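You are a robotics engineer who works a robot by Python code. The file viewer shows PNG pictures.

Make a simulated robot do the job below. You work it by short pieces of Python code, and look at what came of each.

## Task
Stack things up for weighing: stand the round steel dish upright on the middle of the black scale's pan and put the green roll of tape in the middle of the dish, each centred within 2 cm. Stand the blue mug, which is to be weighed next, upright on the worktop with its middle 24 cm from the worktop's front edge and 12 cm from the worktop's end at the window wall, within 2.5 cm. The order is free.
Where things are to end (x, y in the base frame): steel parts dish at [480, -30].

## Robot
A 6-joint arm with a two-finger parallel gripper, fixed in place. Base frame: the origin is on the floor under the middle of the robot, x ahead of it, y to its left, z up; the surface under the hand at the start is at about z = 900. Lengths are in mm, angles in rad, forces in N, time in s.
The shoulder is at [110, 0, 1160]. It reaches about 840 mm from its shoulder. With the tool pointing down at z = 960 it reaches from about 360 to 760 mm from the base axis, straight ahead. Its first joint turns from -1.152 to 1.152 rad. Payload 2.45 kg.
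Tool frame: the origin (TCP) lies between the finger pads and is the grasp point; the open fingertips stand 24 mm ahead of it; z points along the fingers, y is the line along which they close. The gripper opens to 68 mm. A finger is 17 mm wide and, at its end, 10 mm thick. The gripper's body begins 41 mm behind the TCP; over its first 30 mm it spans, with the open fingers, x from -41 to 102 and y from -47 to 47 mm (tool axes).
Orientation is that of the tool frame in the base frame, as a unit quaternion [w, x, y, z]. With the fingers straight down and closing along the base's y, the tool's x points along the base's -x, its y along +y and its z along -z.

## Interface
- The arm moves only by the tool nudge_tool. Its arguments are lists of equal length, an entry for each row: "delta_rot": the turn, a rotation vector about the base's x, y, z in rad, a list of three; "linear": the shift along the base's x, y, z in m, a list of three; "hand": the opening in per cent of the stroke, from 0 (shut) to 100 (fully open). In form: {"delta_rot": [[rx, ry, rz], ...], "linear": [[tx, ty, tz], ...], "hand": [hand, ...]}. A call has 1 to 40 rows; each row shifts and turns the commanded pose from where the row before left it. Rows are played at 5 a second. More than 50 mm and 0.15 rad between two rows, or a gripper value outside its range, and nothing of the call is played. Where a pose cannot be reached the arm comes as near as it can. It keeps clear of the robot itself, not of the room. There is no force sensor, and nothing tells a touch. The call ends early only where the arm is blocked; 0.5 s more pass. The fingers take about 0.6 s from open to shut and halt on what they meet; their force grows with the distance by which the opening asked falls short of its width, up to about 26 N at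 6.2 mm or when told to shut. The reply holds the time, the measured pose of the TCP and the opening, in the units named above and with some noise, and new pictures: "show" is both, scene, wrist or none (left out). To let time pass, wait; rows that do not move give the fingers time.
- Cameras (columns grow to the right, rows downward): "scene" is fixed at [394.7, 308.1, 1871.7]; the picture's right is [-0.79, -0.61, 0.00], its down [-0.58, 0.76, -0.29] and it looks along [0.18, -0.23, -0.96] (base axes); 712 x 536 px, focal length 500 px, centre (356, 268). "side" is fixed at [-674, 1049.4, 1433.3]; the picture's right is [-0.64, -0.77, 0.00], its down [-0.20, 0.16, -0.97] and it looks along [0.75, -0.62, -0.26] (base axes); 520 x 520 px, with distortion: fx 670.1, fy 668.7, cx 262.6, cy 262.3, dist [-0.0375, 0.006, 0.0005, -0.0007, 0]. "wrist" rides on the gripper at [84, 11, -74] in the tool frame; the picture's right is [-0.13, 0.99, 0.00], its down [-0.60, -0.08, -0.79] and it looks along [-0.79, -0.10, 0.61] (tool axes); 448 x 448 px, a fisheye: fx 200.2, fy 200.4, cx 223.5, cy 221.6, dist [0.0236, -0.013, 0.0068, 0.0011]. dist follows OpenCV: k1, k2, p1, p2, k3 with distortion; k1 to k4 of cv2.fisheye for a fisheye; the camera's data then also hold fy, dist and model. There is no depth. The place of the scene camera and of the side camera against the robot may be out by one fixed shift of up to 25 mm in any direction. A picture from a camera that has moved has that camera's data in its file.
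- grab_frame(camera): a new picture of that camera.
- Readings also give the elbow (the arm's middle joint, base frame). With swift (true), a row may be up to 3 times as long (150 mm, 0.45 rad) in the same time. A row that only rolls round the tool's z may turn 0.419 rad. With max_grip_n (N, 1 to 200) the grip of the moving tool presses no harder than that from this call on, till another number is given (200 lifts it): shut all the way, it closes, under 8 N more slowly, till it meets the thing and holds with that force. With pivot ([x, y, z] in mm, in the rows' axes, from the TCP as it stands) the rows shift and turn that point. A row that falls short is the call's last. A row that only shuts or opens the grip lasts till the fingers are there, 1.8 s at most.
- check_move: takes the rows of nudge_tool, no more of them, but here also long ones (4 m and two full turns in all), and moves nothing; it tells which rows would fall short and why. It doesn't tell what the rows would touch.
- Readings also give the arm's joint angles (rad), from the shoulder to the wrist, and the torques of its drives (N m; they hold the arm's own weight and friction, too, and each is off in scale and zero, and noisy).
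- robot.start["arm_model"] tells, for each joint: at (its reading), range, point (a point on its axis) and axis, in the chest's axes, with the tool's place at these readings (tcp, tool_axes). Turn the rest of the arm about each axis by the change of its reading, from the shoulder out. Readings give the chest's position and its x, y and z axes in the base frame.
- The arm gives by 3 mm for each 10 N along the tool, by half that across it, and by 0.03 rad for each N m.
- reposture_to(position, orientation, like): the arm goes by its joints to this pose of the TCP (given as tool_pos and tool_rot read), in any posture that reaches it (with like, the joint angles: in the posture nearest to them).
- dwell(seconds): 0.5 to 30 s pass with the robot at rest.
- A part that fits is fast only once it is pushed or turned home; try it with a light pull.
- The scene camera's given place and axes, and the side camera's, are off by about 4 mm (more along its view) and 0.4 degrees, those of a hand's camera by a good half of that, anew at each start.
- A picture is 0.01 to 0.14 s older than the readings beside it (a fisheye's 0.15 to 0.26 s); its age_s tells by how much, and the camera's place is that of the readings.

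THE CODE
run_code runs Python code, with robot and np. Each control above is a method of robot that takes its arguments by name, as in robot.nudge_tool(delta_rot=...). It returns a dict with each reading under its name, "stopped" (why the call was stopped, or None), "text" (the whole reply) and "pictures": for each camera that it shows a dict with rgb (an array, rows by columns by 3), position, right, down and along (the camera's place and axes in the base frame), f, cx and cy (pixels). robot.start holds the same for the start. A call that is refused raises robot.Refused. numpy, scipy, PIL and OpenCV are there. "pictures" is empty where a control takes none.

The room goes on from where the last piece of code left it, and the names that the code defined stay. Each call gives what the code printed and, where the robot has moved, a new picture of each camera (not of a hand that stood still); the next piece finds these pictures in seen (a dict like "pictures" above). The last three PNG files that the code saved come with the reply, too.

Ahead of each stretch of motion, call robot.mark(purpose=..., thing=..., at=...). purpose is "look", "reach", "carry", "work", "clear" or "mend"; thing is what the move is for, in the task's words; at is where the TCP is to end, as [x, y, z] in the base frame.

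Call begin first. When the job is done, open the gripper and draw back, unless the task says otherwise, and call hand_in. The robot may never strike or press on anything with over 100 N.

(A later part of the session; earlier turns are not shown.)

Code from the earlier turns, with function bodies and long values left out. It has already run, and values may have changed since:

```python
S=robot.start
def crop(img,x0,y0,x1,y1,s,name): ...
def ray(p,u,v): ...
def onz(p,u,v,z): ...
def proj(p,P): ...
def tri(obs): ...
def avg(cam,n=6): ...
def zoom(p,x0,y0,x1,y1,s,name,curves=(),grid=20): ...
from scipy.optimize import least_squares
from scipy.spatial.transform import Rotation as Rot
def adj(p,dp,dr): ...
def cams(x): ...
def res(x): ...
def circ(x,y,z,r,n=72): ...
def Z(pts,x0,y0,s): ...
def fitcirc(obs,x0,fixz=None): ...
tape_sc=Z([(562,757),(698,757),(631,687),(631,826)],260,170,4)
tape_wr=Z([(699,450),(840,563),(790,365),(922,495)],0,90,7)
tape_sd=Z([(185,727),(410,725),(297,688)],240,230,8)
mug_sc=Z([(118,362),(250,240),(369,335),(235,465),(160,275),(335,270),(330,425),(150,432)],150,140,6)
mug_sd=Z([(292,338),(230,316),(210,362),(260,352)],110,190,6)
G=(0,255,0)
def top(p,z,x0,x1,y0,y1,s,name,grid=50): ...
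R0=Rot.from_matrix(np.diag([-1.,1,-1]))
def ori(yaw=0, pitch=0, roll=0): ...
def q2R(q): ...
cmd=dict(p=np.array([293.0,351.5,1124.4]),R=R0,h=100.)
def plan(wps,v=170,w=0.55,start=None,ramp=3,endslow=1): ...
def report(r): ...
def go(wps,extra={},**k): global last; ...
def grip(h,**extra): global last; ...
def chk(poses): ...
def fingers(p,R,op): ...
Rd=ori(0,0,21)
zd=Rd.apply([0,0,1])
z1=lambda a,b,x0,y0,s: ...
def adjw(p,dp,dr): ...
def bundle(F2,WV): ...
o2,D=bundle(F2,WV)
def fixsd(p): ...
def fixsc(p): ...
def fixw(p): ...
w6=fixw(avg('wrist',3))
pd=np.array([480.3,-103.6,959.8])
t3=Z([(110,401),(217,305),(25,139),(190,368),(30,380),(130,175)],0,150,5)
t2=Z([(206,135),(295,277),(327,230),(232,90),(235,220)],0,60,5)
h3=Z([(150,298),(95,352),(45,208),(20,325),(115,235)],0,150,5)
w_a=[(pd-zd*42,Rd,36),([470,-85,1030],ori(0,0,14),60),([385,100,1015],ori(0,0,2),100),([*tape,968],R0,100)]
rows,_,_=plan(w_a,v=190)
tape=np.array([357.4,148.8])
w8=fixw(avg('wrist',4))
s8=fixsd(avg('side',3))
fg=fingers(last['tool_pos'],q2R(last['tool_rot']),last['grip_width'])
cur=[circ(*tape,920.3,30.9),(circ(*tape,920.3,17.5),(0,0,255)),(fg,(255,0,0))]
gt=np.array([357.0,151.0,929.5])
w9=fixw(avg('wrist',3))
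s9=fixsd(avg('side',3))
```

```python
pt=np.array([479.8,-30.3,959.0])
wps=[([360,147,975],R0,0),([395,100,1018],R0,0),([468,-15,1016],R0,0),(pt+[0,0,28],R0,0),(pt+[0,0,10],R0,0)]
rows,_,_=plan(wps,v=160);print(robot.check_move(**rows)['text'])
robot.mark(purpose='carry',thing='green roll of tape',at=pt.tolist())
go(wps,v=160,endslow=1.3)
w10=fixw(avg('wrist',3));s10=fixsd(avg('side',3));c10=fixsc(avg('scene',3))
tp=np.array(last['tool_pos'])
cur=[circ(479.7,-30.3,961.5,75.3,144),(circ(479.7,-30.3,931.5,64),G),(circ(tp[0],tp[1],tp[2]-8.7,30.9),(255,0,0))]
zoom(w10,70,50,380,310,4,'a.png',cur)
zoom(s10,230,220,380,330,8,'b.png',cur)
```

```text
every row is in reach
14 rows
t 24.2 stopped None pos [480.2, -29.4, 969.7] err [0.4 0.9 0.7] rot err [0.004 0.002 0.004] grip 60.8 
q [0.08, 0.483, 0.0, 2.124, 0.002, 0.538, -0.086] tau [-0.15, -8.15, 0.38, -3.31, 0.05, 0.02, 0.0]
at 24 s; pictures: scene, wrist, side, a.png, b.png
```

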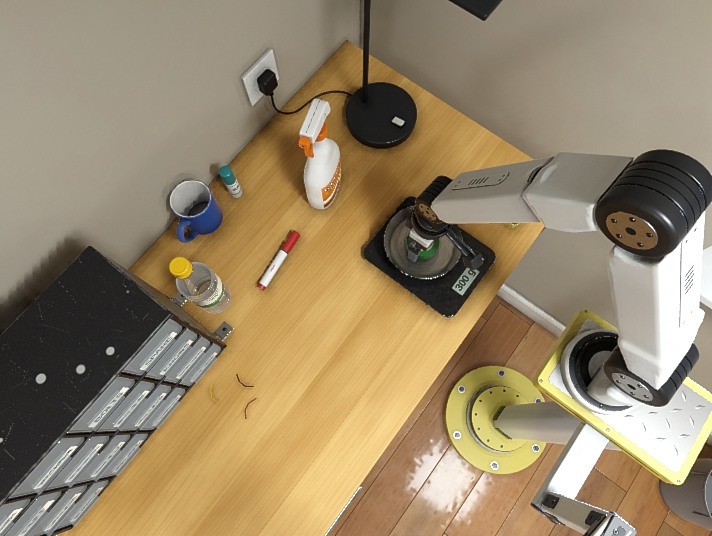

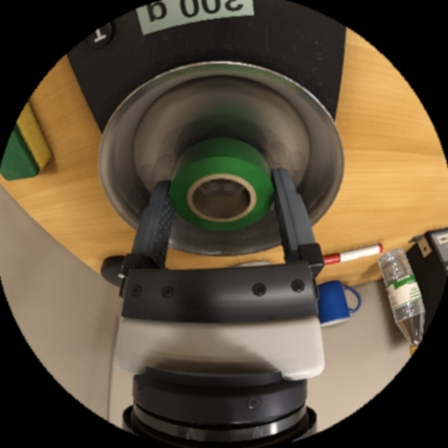

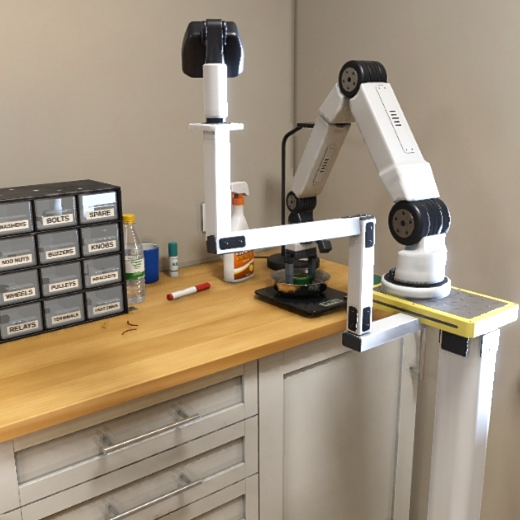

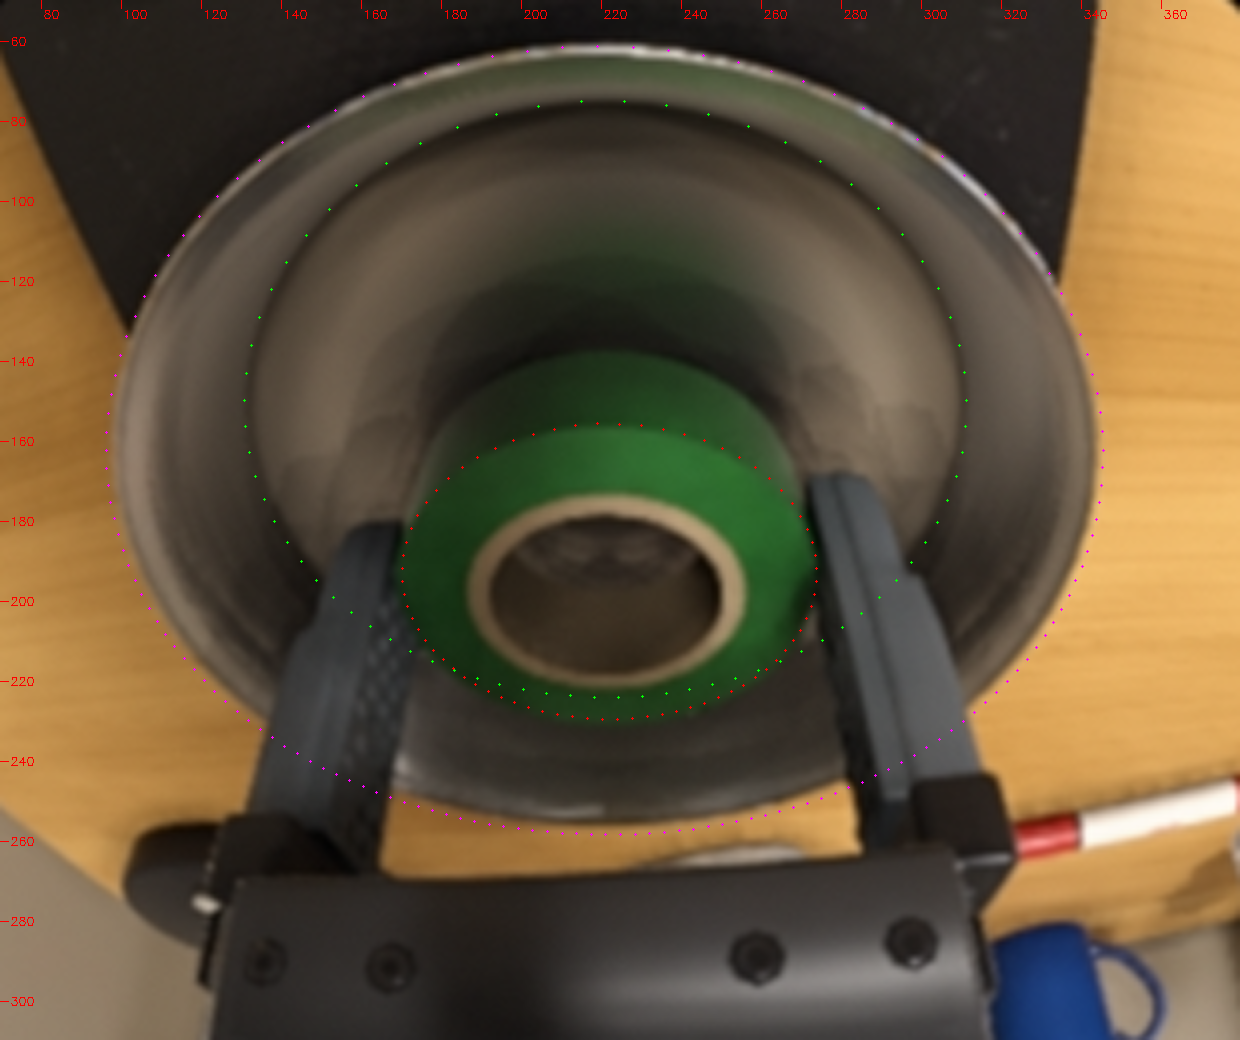

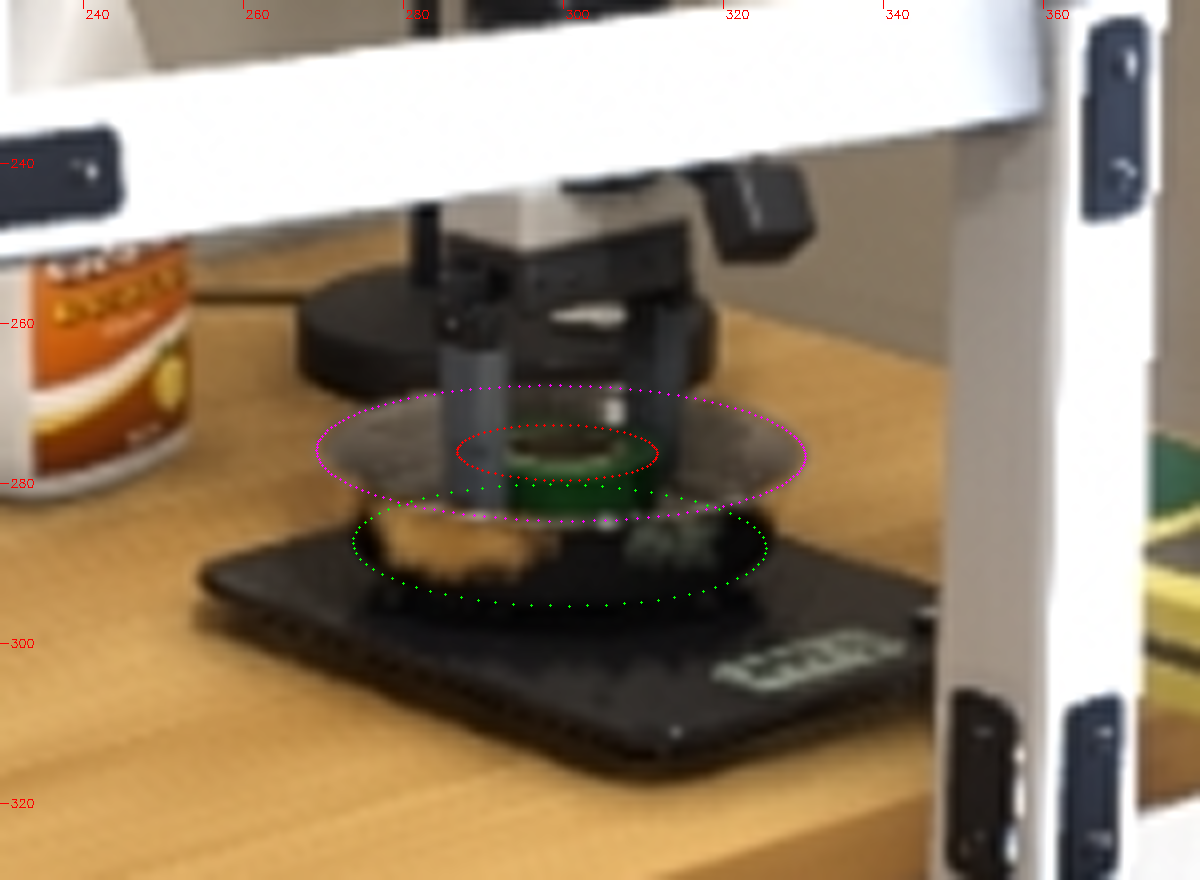

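```python
pt=np.array([479.6,-30.6,956.5])
robot.mark(purpose='carry',thing='green roll of tape',at=pt.tolist())
go([(pt,R0,0)],v=35,ramp=1,endslow=1.5)
w11=fixw(avg('wrist',2))
zoom(w11,70,0,380,280,3,'a.png')
```

```text
3 rows
t 25.1 stopped None pos [479.9, -29.4, 960.4] err [0.3 1.2 3.9] rot err [0.004 0.002 0.004] grip 60.8 
q [0.08, 0.508, 0.0, 2.122, 0.003, 0.517, -0.086] tau [1.08, -4.79, 0.05, -0.74, -0.1, -0.35, -0.09]
at 25 s; pictures: scene, wrist, side, a.png
```

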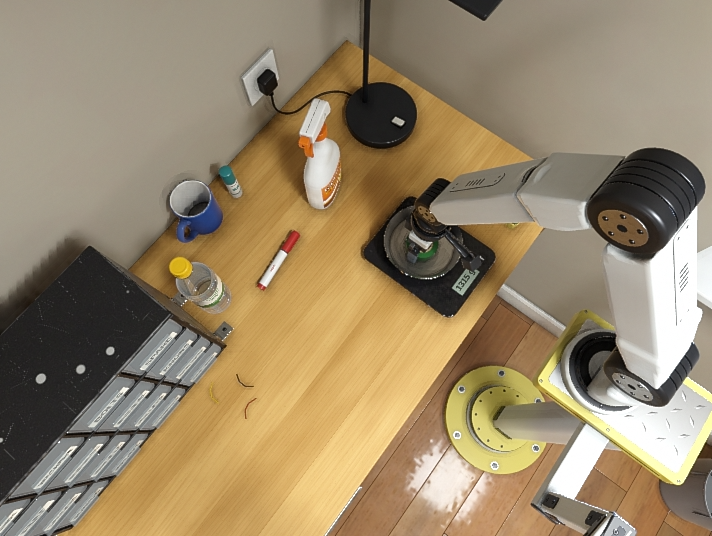

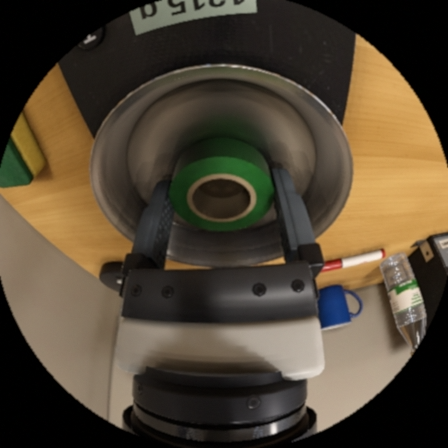

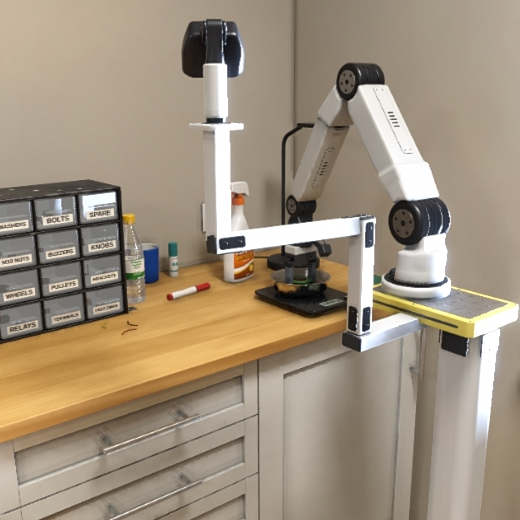

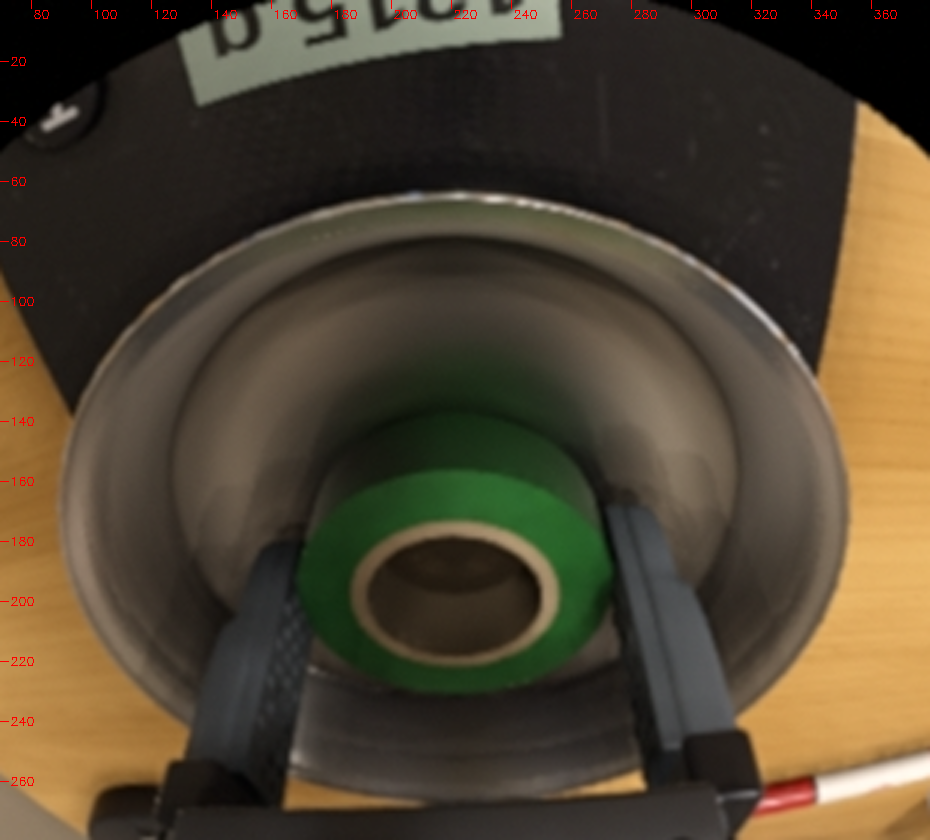

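```python
robot.mark(purpose='clear',thing='green roll of tape',at=[479.6,-30.3,1015])
last=robot.nudge_tool(delta_rot=[[0,0,0]]*3,linear=[[0,0,0.003],[0,0,0],[0,0,0]],hand=[100]*3);cmd['p']=cmd['p']+[0,0,3];cmd['h']=100.;report(last)
if last['grip_width']>65:
    go([([479.6,-30.3,1015],R0,100)],v=130,ramp=1.7)
w12=fixw(avg('wrist',3));s12=fixsd(avg('side',3));c12=fixsc(avg('scene',3))
cur=[circ(479.7,-30.3,960.5,75.3,144),(circ(479.7,-30.3,951.7,30.9),(255,0,0))]
zoom(w12,70,0,380,280,3,'a.png',cur)
mc=[circ(871.5,180.5,997.5,38.8),(circ(871.5,180.5,901.5,37),G)]
zoom(w6,290,180,448,330,7,'b.png',mc,grid=10)
zoom(c12,150,140,290,330,6,'c.png',mc)
```

```text
t 25.8 stopped None pos [480.3, -30.2, 959.5] err [0.7 0.4 0. ] rot err [0.004 0.002 0.004] grip 68.0 
q [0.08, 0.51, 0.0, 2.122, 0.003, 0.513, -0.087] tau [-0.3, -8.62, 0.31, -2.88, 0.01, 0.0, -0.01]
4 rows
t 27.0 stopped None pos [480.5, -29.4, 1014.1] err [ 0.9  0.9 -0.9] rot err [0.004 0.    0.004] grip 68.0 
q [0.079, 0.367, 0.0, 2.119, 0.003, 0.66, -0.084] tau [-0.17, -7.71, 0.26, -3.86, 0.01, 0.12, 0.04]
at 27 s; pictures: scene, wrist, side, a.png, b.png, c.png
```

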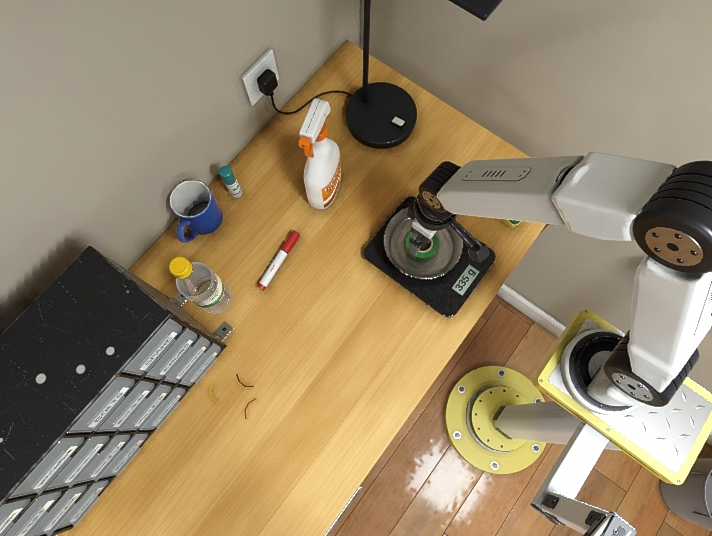

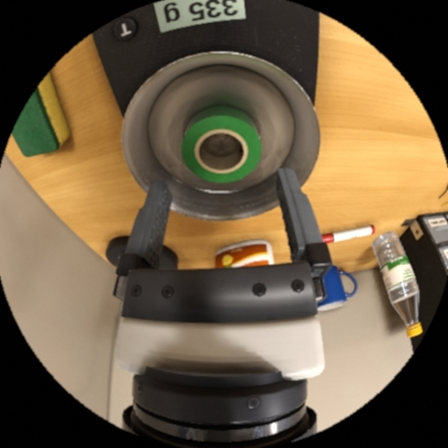

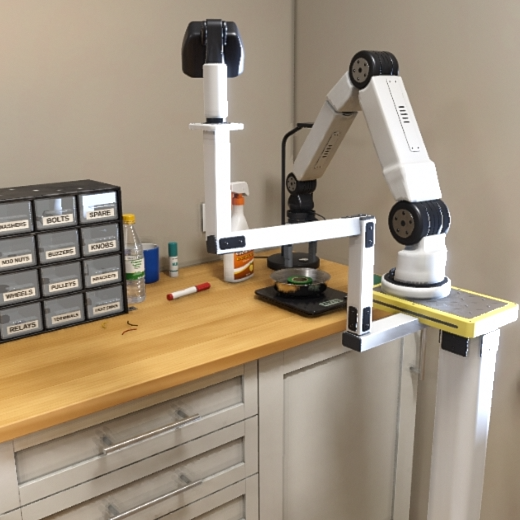

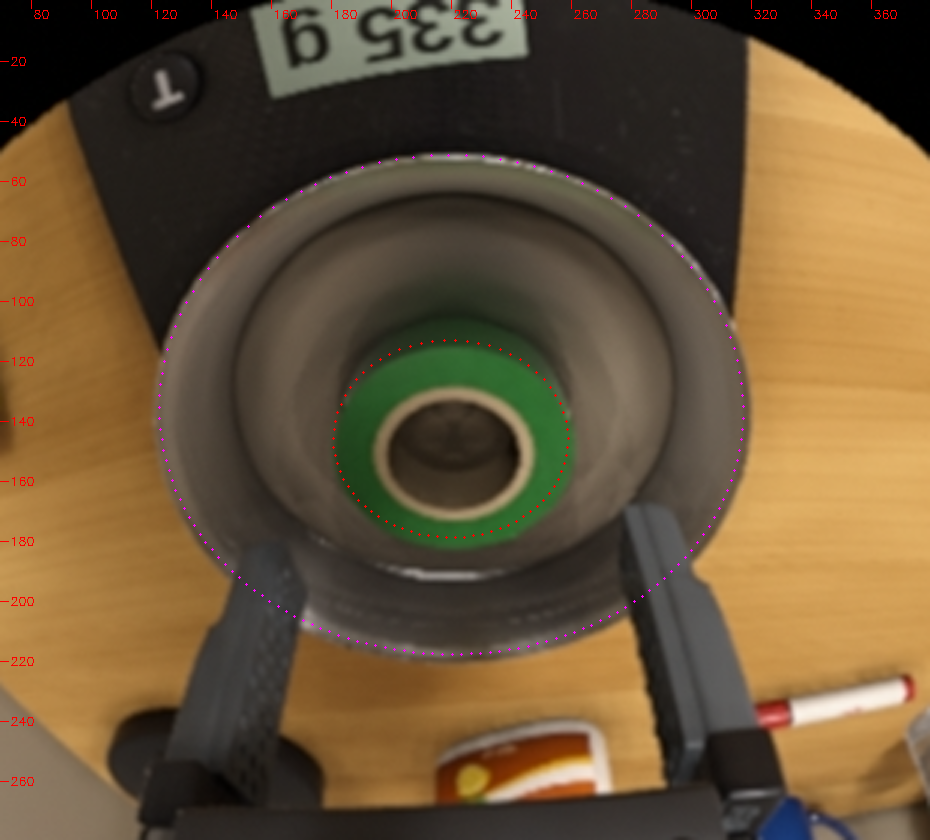

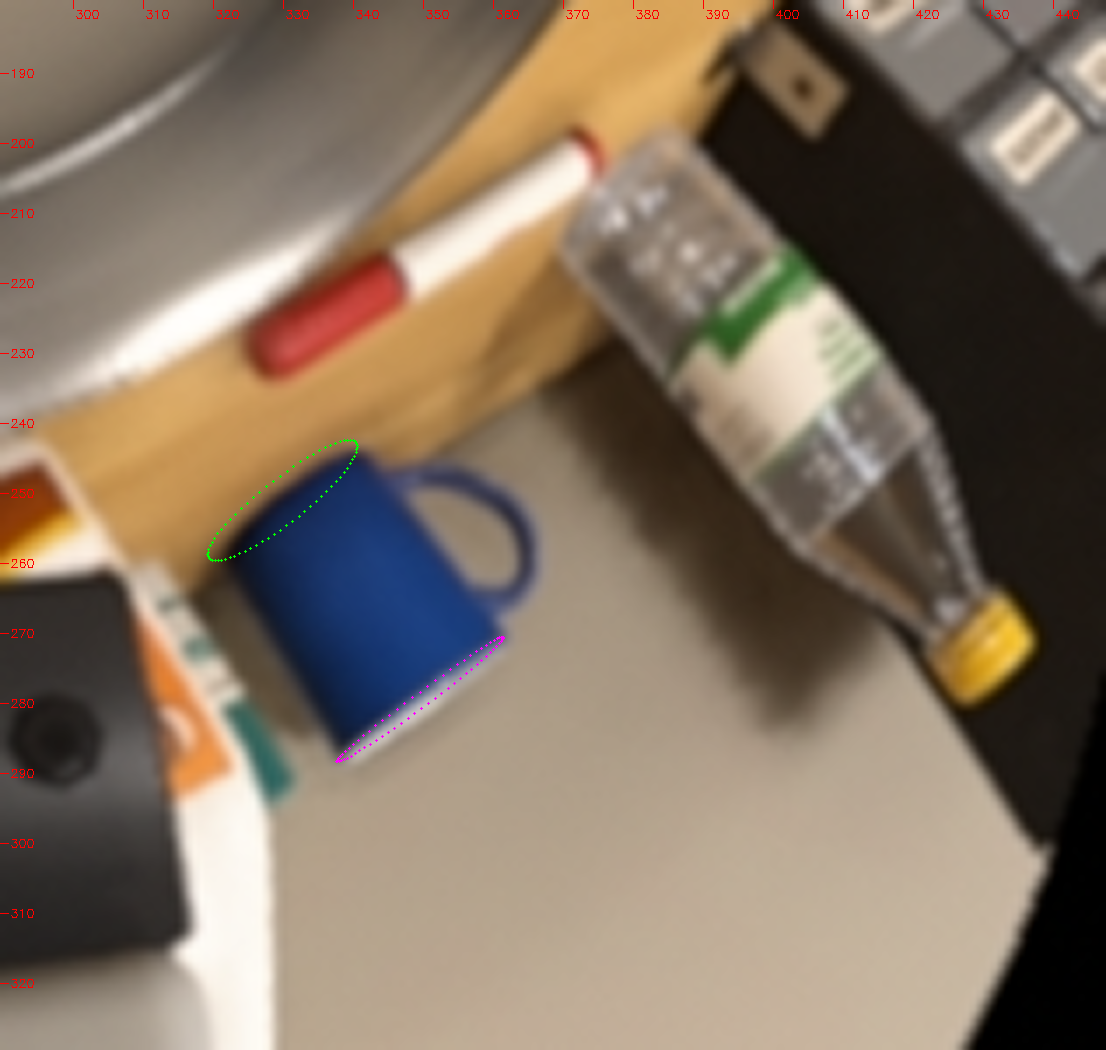

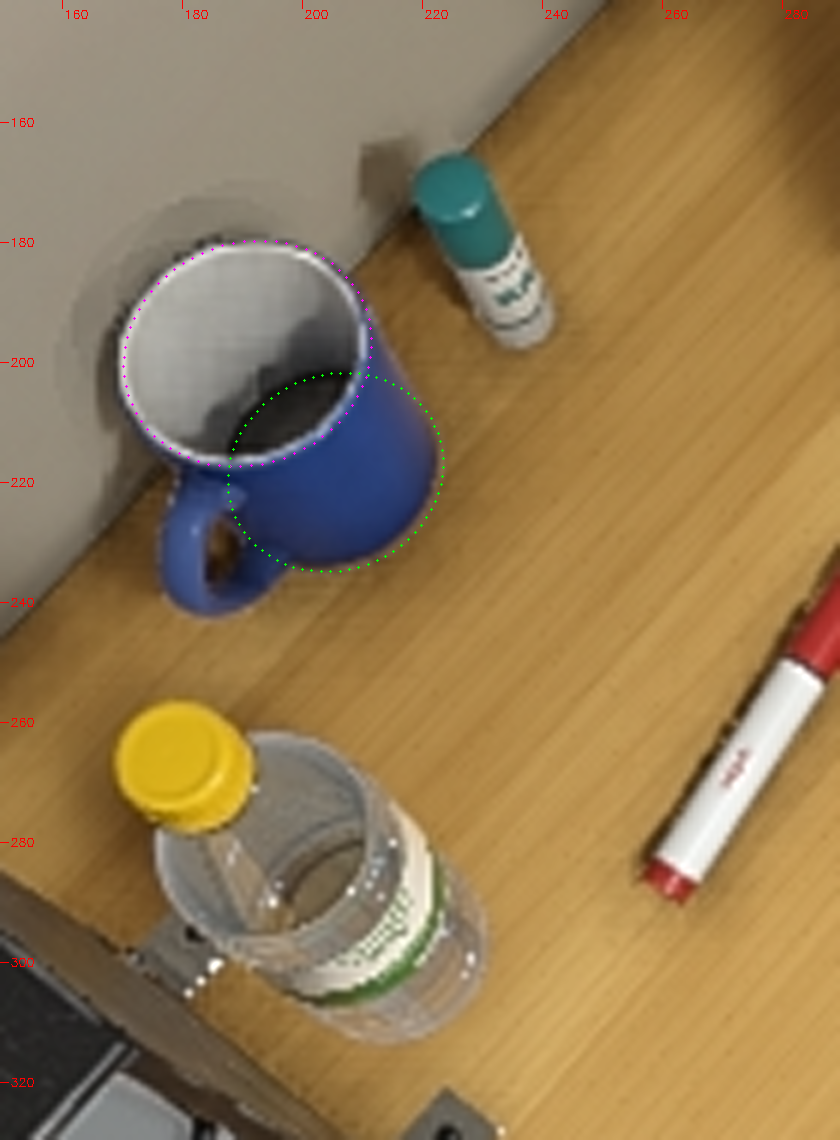

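```python
print('nozzle',tri([(D['sc'],302,143.5),(D['w2'],62.4,302.6)]))
AM=S['arm_model'];q0=np.array(AM['at']);PT=np.array(AM['point']);AX=np.array(AM['axis']);CH=np.array([110,0,1160.])
def fk(q):
    R=np.eye(3);t=np.zeros(3);pts=[]
    for i in range(7):
        pts.append(R@PT[i]+t+CH)
        if i==2: continue
        Ri=Rot.from_rotvec(AX[i]/np.linalg.norm(AX[i])*(q[i]-q0[i])).as_matrix()
        t=t+R@(PT[i]-Ri@PT[i]);R=R@Ri
    return R@np.array(AM['tcp'])+t+CH,Rot.from_matrix(R@np.array(AM['tool_axes']).T),pts
def ik(p,R,q):
    idx=[0,1,3,4,5,6]
    def r(x):
        qq=q.copy();qq[idx]=x;a,b,_=fk(qq);return np.r_[(a-p)/200,(b*R.inv()).as_rotvec(),1e-3*(x-q[idx])]
    x=least_squares(r,q[idx]).x;qq=q.copy();qq[idx]=x;return qq
qn=np.array(last['joint angles']);print(fk(qn)[0],last['tool_pos'])
def pol(r,az,z): return np.array([110+r*np.cos(np.radians(az)),r*np.sin(np.radians(az)),z])
mug=np.array([872.,180.5]);rim=997.5
dm=np.hypot(mug[0]-110,mug[1]);azg=np.degrees(np.arctan2(mug[1],mug[0]-110)-np.arcsin(34/dm));rg=np.sqrt(dm**2-34**2)-4.3
print(azg,rg);Rg=ori(azg,48)
obst=dict(spray=([712,-15],48,1170),bottle=([740,293],33,1120),glue=([859.3,98],10.5,998),dish=([480,-30],76,961),sponge=([395,-218],62,937),lampbase=([727,-232],82,930))
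def clear(p,R,q,carry=None):
    pts=[(p+R.apply([x,y,z]),0) for x in(-41,41) for y in(-47,0,47) for z in(-41,-71)]+[(p+R.apply([x,y,z]),0) for x in(75,104) for y in(-8,30) for z in(-58,-100)]+[(p+R.apply([x,y,z]),0) for x in(-8.5,8.5) for y in(-25,25) for z in(24,10,0)]
    J=fk(q)[2];pts+=[(J[5]+(J[3]-J[5])*a,50) for a in np.linspace(0,1,8)]+[(p+R.apply([0,0,-110]),45)]
    if carry is not None:
        cpts=p+R.apply(carry);pts+=[(c,0) for c in cpts]
    out={}
    for n,(c,r,h) in obst.items():
        out[n]=min(np.hypot(max(0,np.linalg.norm(a[:2]-c)-r),max(0,a[2]-h))-rad for a,rad in pts)
    return out
def sim(wps,q,start=None,carry=None,**k):
    rows,end,poses=plan(wps,start=start,**k);m={}
    for p,R in poses:
        q=ik(p,R,q);c=clear(p,R,q,carry)
        for n in c:m[n]=min(m.get(n,1e9),round(c[n]))
        print(p.round(),np.degrees(q[[0,1,3,4,5,6]]).round())
    print(m);return rows,end,q
wa=[(pol(450,6,1048),ori(6,17),80),(pol(580,azg,1066),ori(azg,34),55),(pol(690,azg,1060),ori(azg,46),42),(pol(rg-32,azg,1035),Rg,42)]
rows,end,qa=sim(wa,qn,v=170)
print(robot.check_move(**rows)['text'])
```

```text
nozzle (array([ 703.6253,   27.696 , 1161.21  ]), [0.4, 0.4])
[ 480.4451  -28.9821 1013.8299] [480.5, -29.4, 1014.1]
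10.83795765212857 778.0479085419735
[ 483.  -26. 1017.] [  4.  20. 122.   0.  37.  -4.]
[ 492.  -14. 1022.] [  2.  20. 121.   0.  36.  -4.]
[ 510.    5. 1031.] [ -1.  19. 120.   1.  33.  -3.]
[ 532.   27. 1040.] [ -4.  20. 118.   1.  30.  -1.]
[ 557.   47. 1048.] [ -6.  21. 115.  -0.  27.  -0.]
[ 584.   65. 1054.] [ -8.  23. 112.  -0.  24.   1.]
[ 612.   81. 1059.] [ -9.  26. 108.  -0.  22.   1.]
[ 641.   95. 1064.] [-10.  29. 103.  -0.  19.   0.]
[ 672.  107. 1066.] [-11.  32.  98.   0.  17.  -0.]
[ 704.  115. 1066.] [-11.  36.  92.  -0.  14.   0.]
[ 736.  121. 1064.] [-11.  41.  86.  -0.  12.   0.]
[ 768.  126. 1062.] [-11.  46.  79.  -0.  11.   0.]
[ 800.  132. 1057.] [-11.  52.  70.  -0.  12.   0.]
[ 824.  137. 1046.] [-11.  57.  62.  -0.  13.   0.]
[ 838.  139. 1038.] [-11.  61.  56.  -0.  15.   0.]
[ 843.  140. 1035.] [-11.  63.  54.  -0.  16.   0.]
{'spray': 30, 'bottle': 89, 'glue': 17, 'dish': 32, 'sponge': 135, 'lampbase': 218}
every row is in reach
at 27 s; pictures: scene, wrist, side
```

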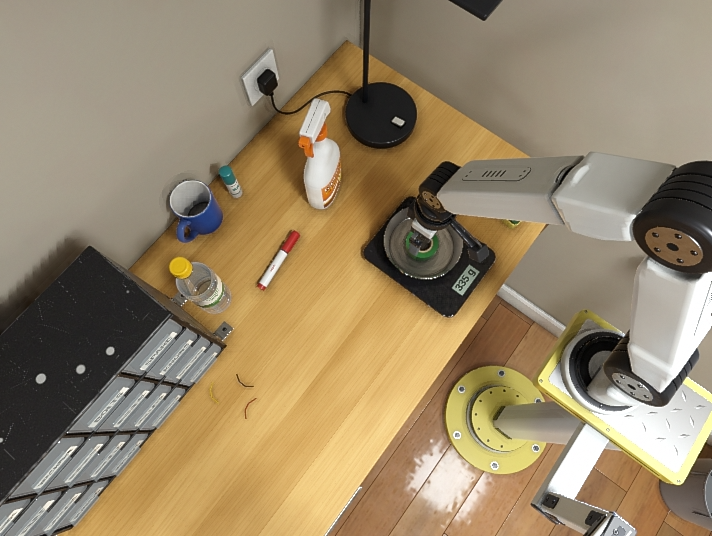

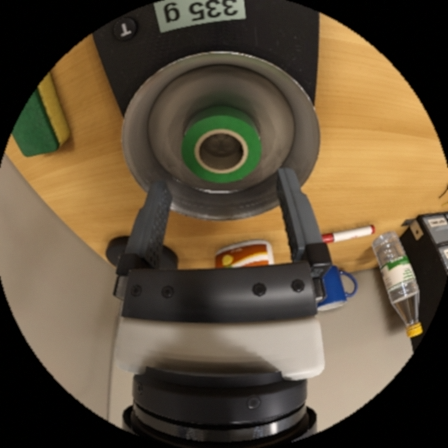

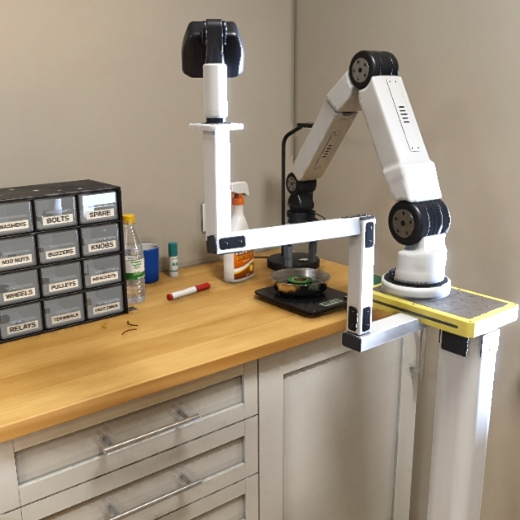

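```python
gm=pol(rg,azg,995.5);qg=ik(gm,Rg,qa);print(gm,np.degrees(qg).round())
off=Rg.inv().apply(np.array([*mug,901.5])-gm)   # mug base centre in tool frame
mp=np.r_[circ(*mug,901.5,38,12),circ(*mug,rim,39,12),[[mug[0]+68*np.cos(2.15),mug[1]+68*np.sin(2.15),z] for z in(930,970)]]
carry=Rg.inv().apply(mp-gm)
def mugpose(x,y,lift,yaw,h=0):
    R=ori(yaw,48);return (np.array([x,y,901.5+lift])-R.apply(off),R,h)
st=dict(p=gm,R=Rg,h=0.)
for name,wc in dict(
 A=[mugpose(862,179,20,azg),mugpose(780,165,50,azg),mugpose(660,125,85,16),mugpose(590,20,100,17),mugpose(560,-150,92,6),mugpose(548,-222,50,0),mugpose(547,-230,18,0)],
 B=[mugpose(862,179,20,azg),mugpose(780,165,50,azg),mugpose(660,125,90,azg),mugpose(590,20,105,azg),mugpose(560,-150,92,4),mugpose(548,-222,50,0),mugpose(547,-230,18,0)]).items():
    print(name);sim(wc,qg,start=st,carry=carry,v=150)
```

```text
[874.1698 146.2979 995.5   ] [-11.  76.   0.  34.  -0.  22.   0.]
A
[ 873.  146. 1000.] [-11.  75.  35.  -0.  21.   0.]
[ 866.  145. 1013.] [-11.  72.  40.  -0.  20.   0.]
[ 847.  142. 1026.] [-11.  65.  52.  -0.  16.   0.]
[ 820.  138. 1035.] [-11.  58.  64.  -1.  11.   1.]
[ 792.  133. 1042.] [-11.  52.  73.  -1.   7.   2.]
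[ 765.  127. 1051.] [-11.  46.  82.   2.   4.  -2.]
[ 738.  120. 1060.] [-10.  41.  90.  44.   2. -45.]
[ 712.  112. 1068.] [ -10.   36.   97.  106.    3. -109.]
[ 686.  102. 1075.] [  -9.   32.  103.  118.    6. -122.]
[ 661.   88. 1081.] [  -7.   27.  109.  121.    8. -127.]
[ 641.   69. 1087.] [  -4.   24.  114.  119.   10. -127.]
[ 624.   45. 1091.] [  -1.   21.  118.  114.   13. -125.]
[ 610.   20. 1094.] [   3.   18.  120.  109.   15. -123.]
[ 599.   -6. 1095.] [   7.   17.  122.  104.   18. -121.]
[ 590.  -33. 1095.] [  11.   16.  123.  100.   21. -121.]
[ 583.  -61. 1095.] [  16.   16.  124.   98.   23. -120.]
[ 577.  -90. 1094.] [  20.   16.  124.   96.   24. -120.]
[ 572. -118. 1093.] [  23.   17.  123.   95.   25. -120.]
[ 567. -147. 1091.] [  27.   18.  122.   94.   26. -120.]
[ 561. -175. 1088.] [  31.   19.  121.   92.   27. -120.]
[ 555. -203. 1083.] [  34.   20.  120.   92.   28. -120.]
[ 549. -228. 1072.] [  37.   23.  119.   94.   28. -123.]
[ 545. -250. 1054.] [  40.   26.  117.   97.   29. -127.]
[ 543. -261. 1032.] [  41.   30.  116.  101.   30. -133.]
[ 543. -264. 1018.] [  41.   32.  116.  104.   30. -136.]
[ 543. -264. 1014.] [  41.   33.  115.  105.   30. -137.]
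{'spray': 22, 'bottle': 37, 'glue': 13, 'dish': 36, 'sponge': 38, 'lampbase': 61}
B
[ 873.  146. 1000.] [-11.  75.  35.  -0.  21.   0.]
[ 866.  145. 1013.] [-11.  72.  40.  -0.  20.   0.]
[ 846.  142. 1026.] [-11.  64.  52.  -0.  16.   0.]
[ 819.  138. 1035.] [-11.  57.  64.  -1.  11.   1.]
[ 792.  133. 1043.] [-11.  51.  74.  -1.   7.   2.]
[ 765.  127. 1052.] [-11.  46.  82.  -2.   4.   2.]
[ 738.  120. 1061.] [-11.  41.  90.  -0.   1.   0.]
[ 711.  113. 1070.] [-11.  36.  97. -18.  -1.  18.]
[ 685.  103. 1079.] [-10.  31. 103. -16.  -2.  15.]
[ 661.   90. 1086.] [ -9.  26. 109. -22.  -4.  20.]
[ 640.   70. 1091.] [ -7.  23. 114. -33.  -6.  30.]
[ 622.   48. 1095.] [ -3.  19. 118. -44.  -8.  39.]
[ 608.   23. 1099.] [  0.  17. 122. -55. -10.  47.]
[ 596.   -4. 1100.] [  5.  15. 124. -63. -13.  52.]
[ 587.  -31. 1100.] [  9.  14. 125. -70. -16.  56.]
[ 580.  -60. 1099.] [ 14.  14. 125. -74. -18.  57.]
[ 575.  -88. 1098.] [ 18.  15. 125. -78. -20.  58.]
[ 570. -117. 1096.] [ 22.  15. 124. -80. -22.  59.]
[ 565. -145. 1093.] [ 26.  17. 123. -83. -23.  59.]
[ 560. -174. 1089.] [ 30.  18. 122. -85. -25.  59.]
[ 555. -201. 1083.] [ 34.  20. 120. -86. -26.  59.]
[ 549. -227. 1071.] [ 37.  23. 119. -85. -28.  56.]
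[ 545. -250. 1054.] [ 40.  26. 117. -83. -29.  52.]
[ 543. -261. 1033.] [ 41.  30. 116. -79. -30.  47.]
[ 543. -264. 1018.] [ 41.  32. 116. -76. -30.  44.]
[ 543. -264. 1014.] [ 41.  33. 115. -75. -30.  43.]
{'spray': 26, 'bottle': 37, 'glue': 13, 'dish': 38, 'sponge': 38, 'lampbase': 61}
at 27 s; pictures: none, as the robot has not moved
```

```python
wc=[mugpose(863,179,18,azg),mugpose(800,174,42,azg+5),mugpose(725,163,62,azg+13),mugpose(645,130,85,azg+14),mugpose(585,20,98,17),mugpose(558,-150,90,6),mugpose(548,-222,50,0),mugpose(547,-230,18,0)]
rows_c,_,_=sim(wc,qg,start=st,carry=carry,v=150)
chk([(a[0],a[1]) for a in wa]+[(gm,Rg)]+[(a[0],a[1]) for a in wc]+[mugpose(547,-230,0,0)[:2]])
```

```text
[ 873.  146. 1000.] [-11.  75.  35.  -0.  21.  -0.]
[ 866.  145. 1013.] [-11.  71.  41.  -0.  20.   0.]
[ 845.  143. 1025.] [-11.  64.  52.   3.  15.  -4.]
[ 817.  141. 1034.] [-11.  57.  64.  16.  11. -19.]
[ 789.  138. 1042.] [-10.  51.  74.  39.   9. -44.]
[ 761.  135. 1050.] [ -9.  46.  82.  64.  10. -72.]
[ 733.  130. 1058.] [ -9.  41.  90.  79.  11. -89.]
[ 706.  122. 1066.] [  -8.   36.   97.   90.   12. -101.]
[ 680.  112. 1074.] [  -7.   32.  103.   97.   13. -109.]
[ 656.   98. 1080.] [  -6.   27.  109.  101.   14. -115.]
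[ 636.   77. 1085.] [  -3.   24.  114.  104.   16. -118.]
[ 620.   53. 1089.] [  -0.   21.  118.  105.   17. -121.]
[ 606.   27. 1092.] [   3.   18.  121.  106.   18. -122.]
[ 595.   -0. 1093.] [   6.   17.  123.  105.   19. -123.]
[ 587.  -28. 1093.] [  10.   16.  124.  104.   20. -123.]
[ 580.  -57. 1093.] [  15.   16.  125.  102.   21. -123.]
[ 574.  -85. 1092.] [  19.   16.  125.  100.   23. -122.]
[ 569. -114. 1091.] [  23.   16.  124.   97.   24. -122.]
[ 564. -143. 1089.] [  27.   17.  123.   95.   26. -121.]
[ 560. -172. 1087.] [  30.   19.  122.   93.   27. -121.]
[ 554. -200. 1082.] [  34.   20.  120.   93.   28. -121.]
[ 549. -227. 1071.] [  37.   23.  119.   94.   28. -124.]
[ 545. -250. 1054.] [  40.   26.  117.   97.   29. -127.]
[ 543. -261. 1033.] [  41.   30.  116.  101.   30. -132.]
[ 543. -264. 1018.] [  41.   32.  116.  104.   30. -136.]
[ 543. -264. 1014.] [  41.   33.  115.  105.   30. -137.]
{'spray': 25, 'bottle': 36, 'glue': 14, 'dish': 34, 'sponge': 38, 'lampbase': 61}
every row is in reach
at 27 s; pictures: scene, wrist, side
```

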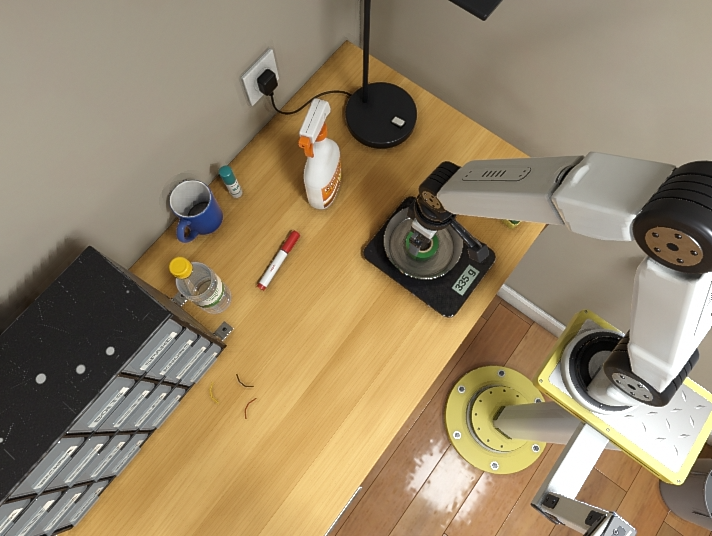

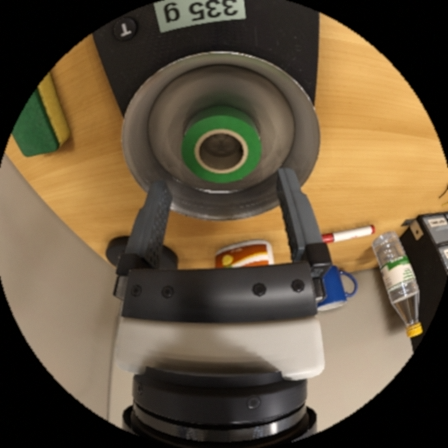

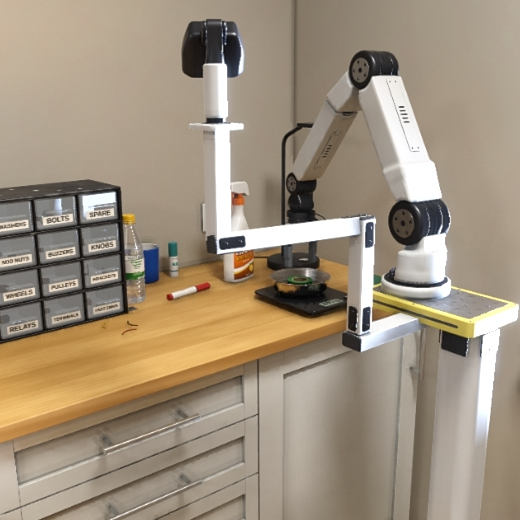

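```python
robot.mark(purpose='reach',thing='blue mug',at=gm.tolist())
go(wa,v=170,endslow=1.3,extra=dict(max_grip_n=200))
w13=fixw(avg('wrist',4));s13=fixsd(avg('side',4));c13=fixsc(avg('scene',4))
fg=fingers(last['tool_pos'],q2R(last['tool_rot']),last['grip_width'])
mc=[circ(*mug,rim,38.8),(circ(*mug,901.5,37),G),(fg,(255,0,0)),(circ(859.3,98,998,10.5,24),(0,255,255))]
zoom(w13,100,20,400,280,4,'a.png',mc)
zoom(s13,115,190,225,300,9,'b.png',mc,grid=10)
zoom(c13,150,130,290,270,7,'c.png',mc)
```

```text
16 rows
t 30.5 stopped None pos [842.2, 141.5, 1035.6] err [-0.5  1.2  0.6] rot err [-0.003  0.004  0.005] grip 28.8 
q [-0.19, 1.091, 0.0, 0.939, -0.003, 0.278, 0.002] tau [0.45, -14.6, 0.11, -5.57, 0.11, -0.66, -0.05]
at 31 s; pictures: scene, wrist, side, a.png, b.png, c.png
```

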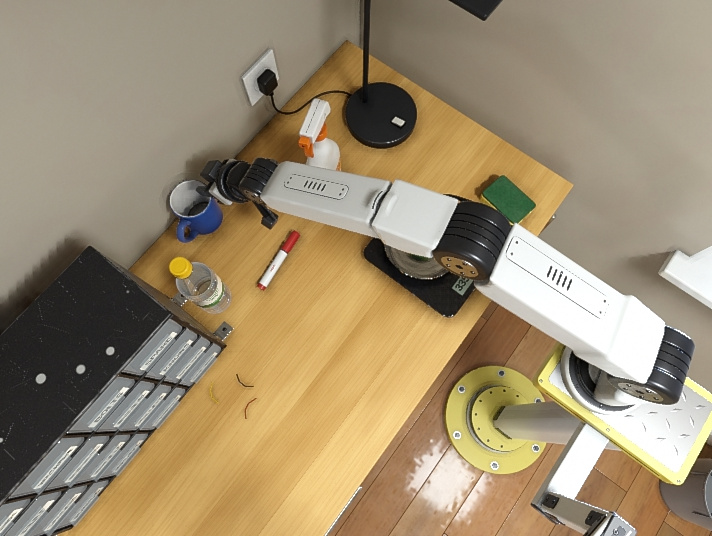

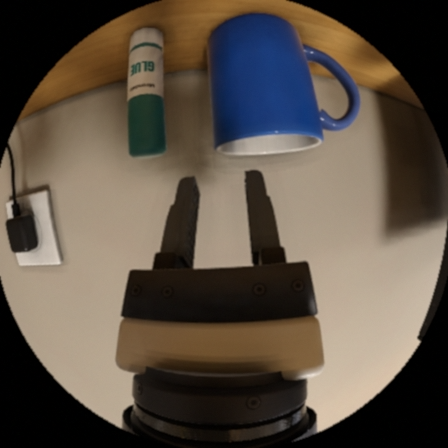

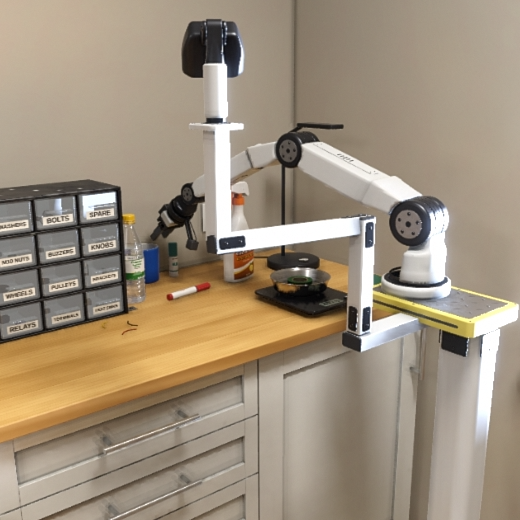

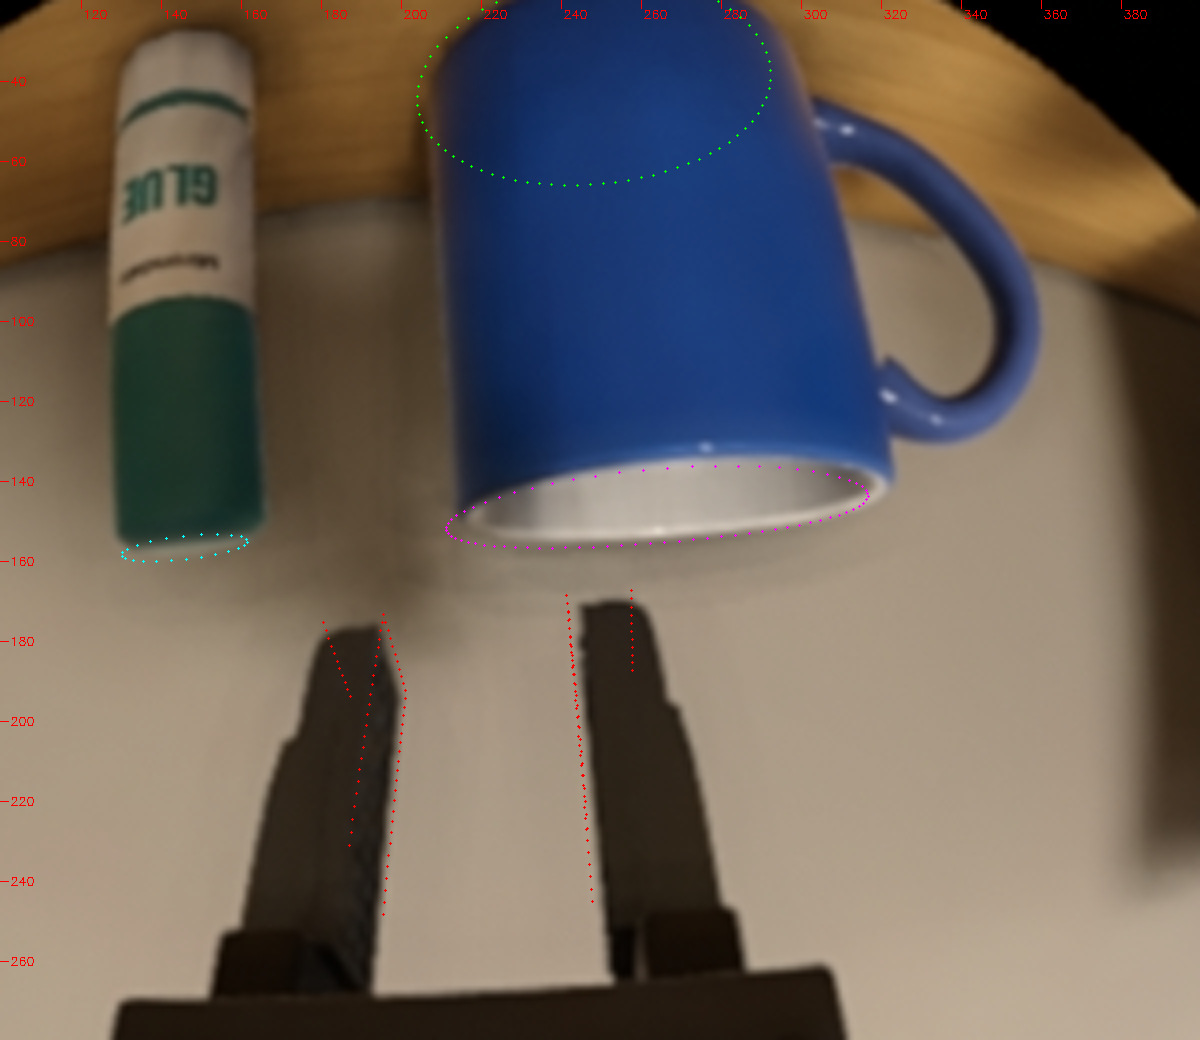

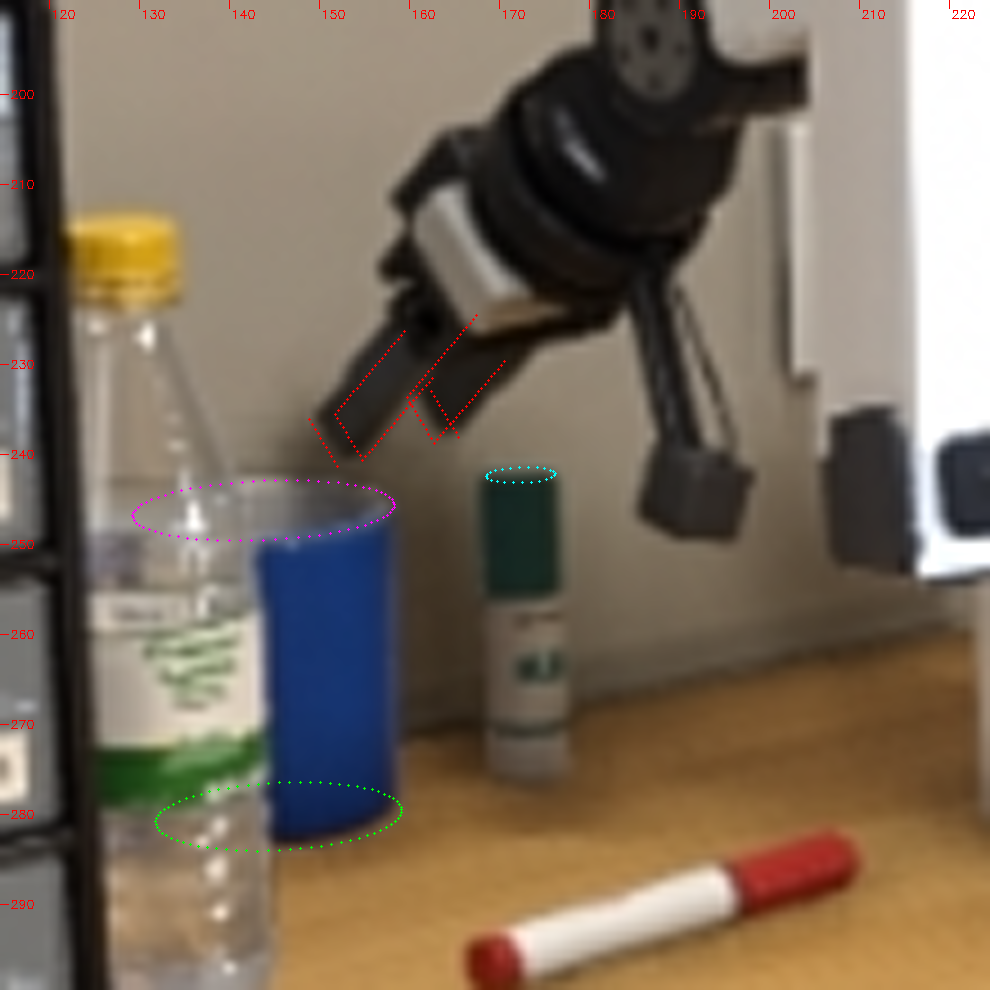

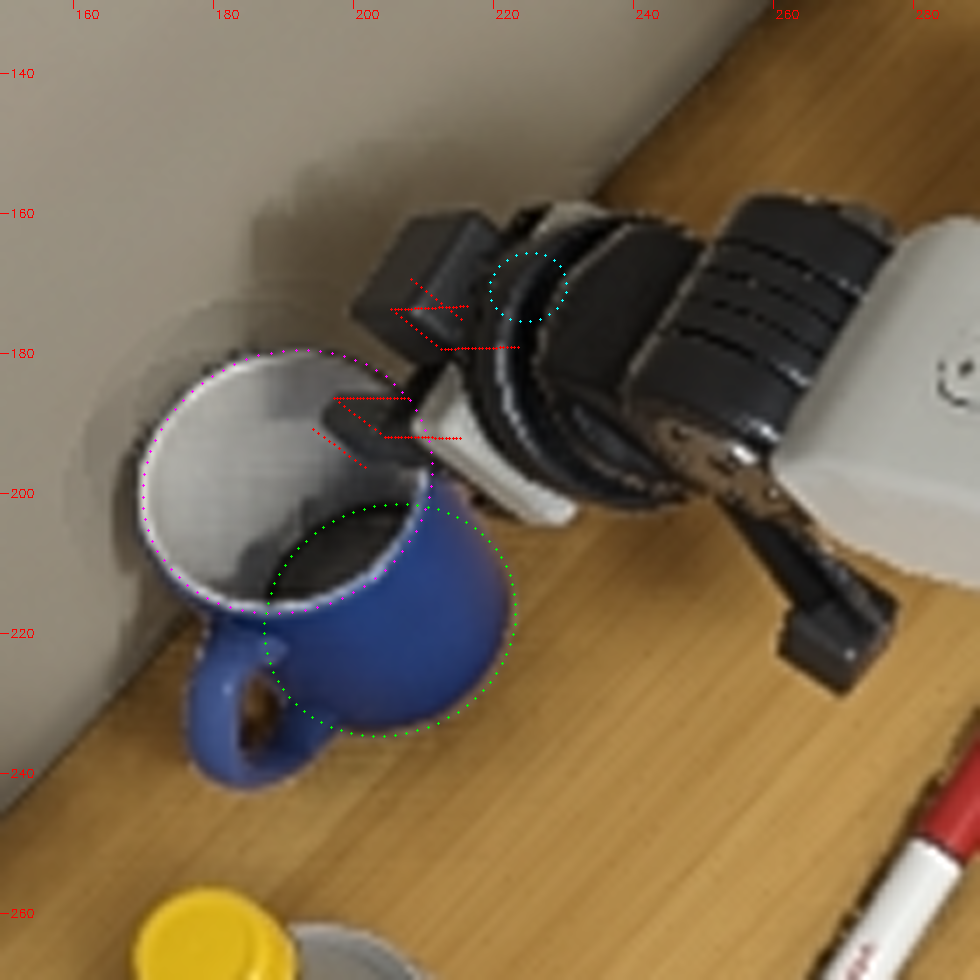

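```python
mw=Z([(459,515),(894,478),(720,455),(650,541),(540,476),(840,462),(520,538),(800,524)],100,20,4)
sc_sh=adj(D['sc'],np.array([1.5,1.5,0]),np.zeros(3));sd_sh=adj(D['sd'],np.array([1.5,2,-1]),np.zeros(3))
print(fitcirc([(w13,mw),(sc_sh,mug_sc*2),(sd_sh,mug_sd)],[873,183,997,39]))
print(fitcirc([(w13,mw)],[873,183,997,39],fixz=996.5))
cp=w13['position']
for n,uv in dict(mugR=z1(459,510,100,20,4),mugL=z1(894,478,100,20,4),glueL=z1(264,520,100,20,4),glueR=z1(116,530,100,20,4)).items():
    o_,d_=ray(w13,*uv);t=np.array([np.cos(np.radians(azg)),np.sin(np.radians(azg)),0]);nn=np.array([-t[1],t[0],0])
    for rr in([782] if 'mug' in n else [755]):
        P=o_+d_*(rr-(o_-CH)@t)/(d_@t);print(n,'lateral',round((P-CH)@nn,1),'z',round(P[2],1))
print('tcp lateral',(np.array(last['tool_pos'])-CH)@nn)
```

```text
(array([873.6, 183.8, 995.8,  40. ]), np.float64(1.01))
(array([870.2, 184. , 997. ,  40.3]), np.float64(0.44))
mugR lateral -2.3 z 993.3
mugL lateral 81.9 z 991.5
glueL lateral -30.5 z 995.7
glueR lateral -58.0 z 992.2
tcp lateral 1.2990013346766067
at 31 s; pictures: none, as the robot has not moved
```

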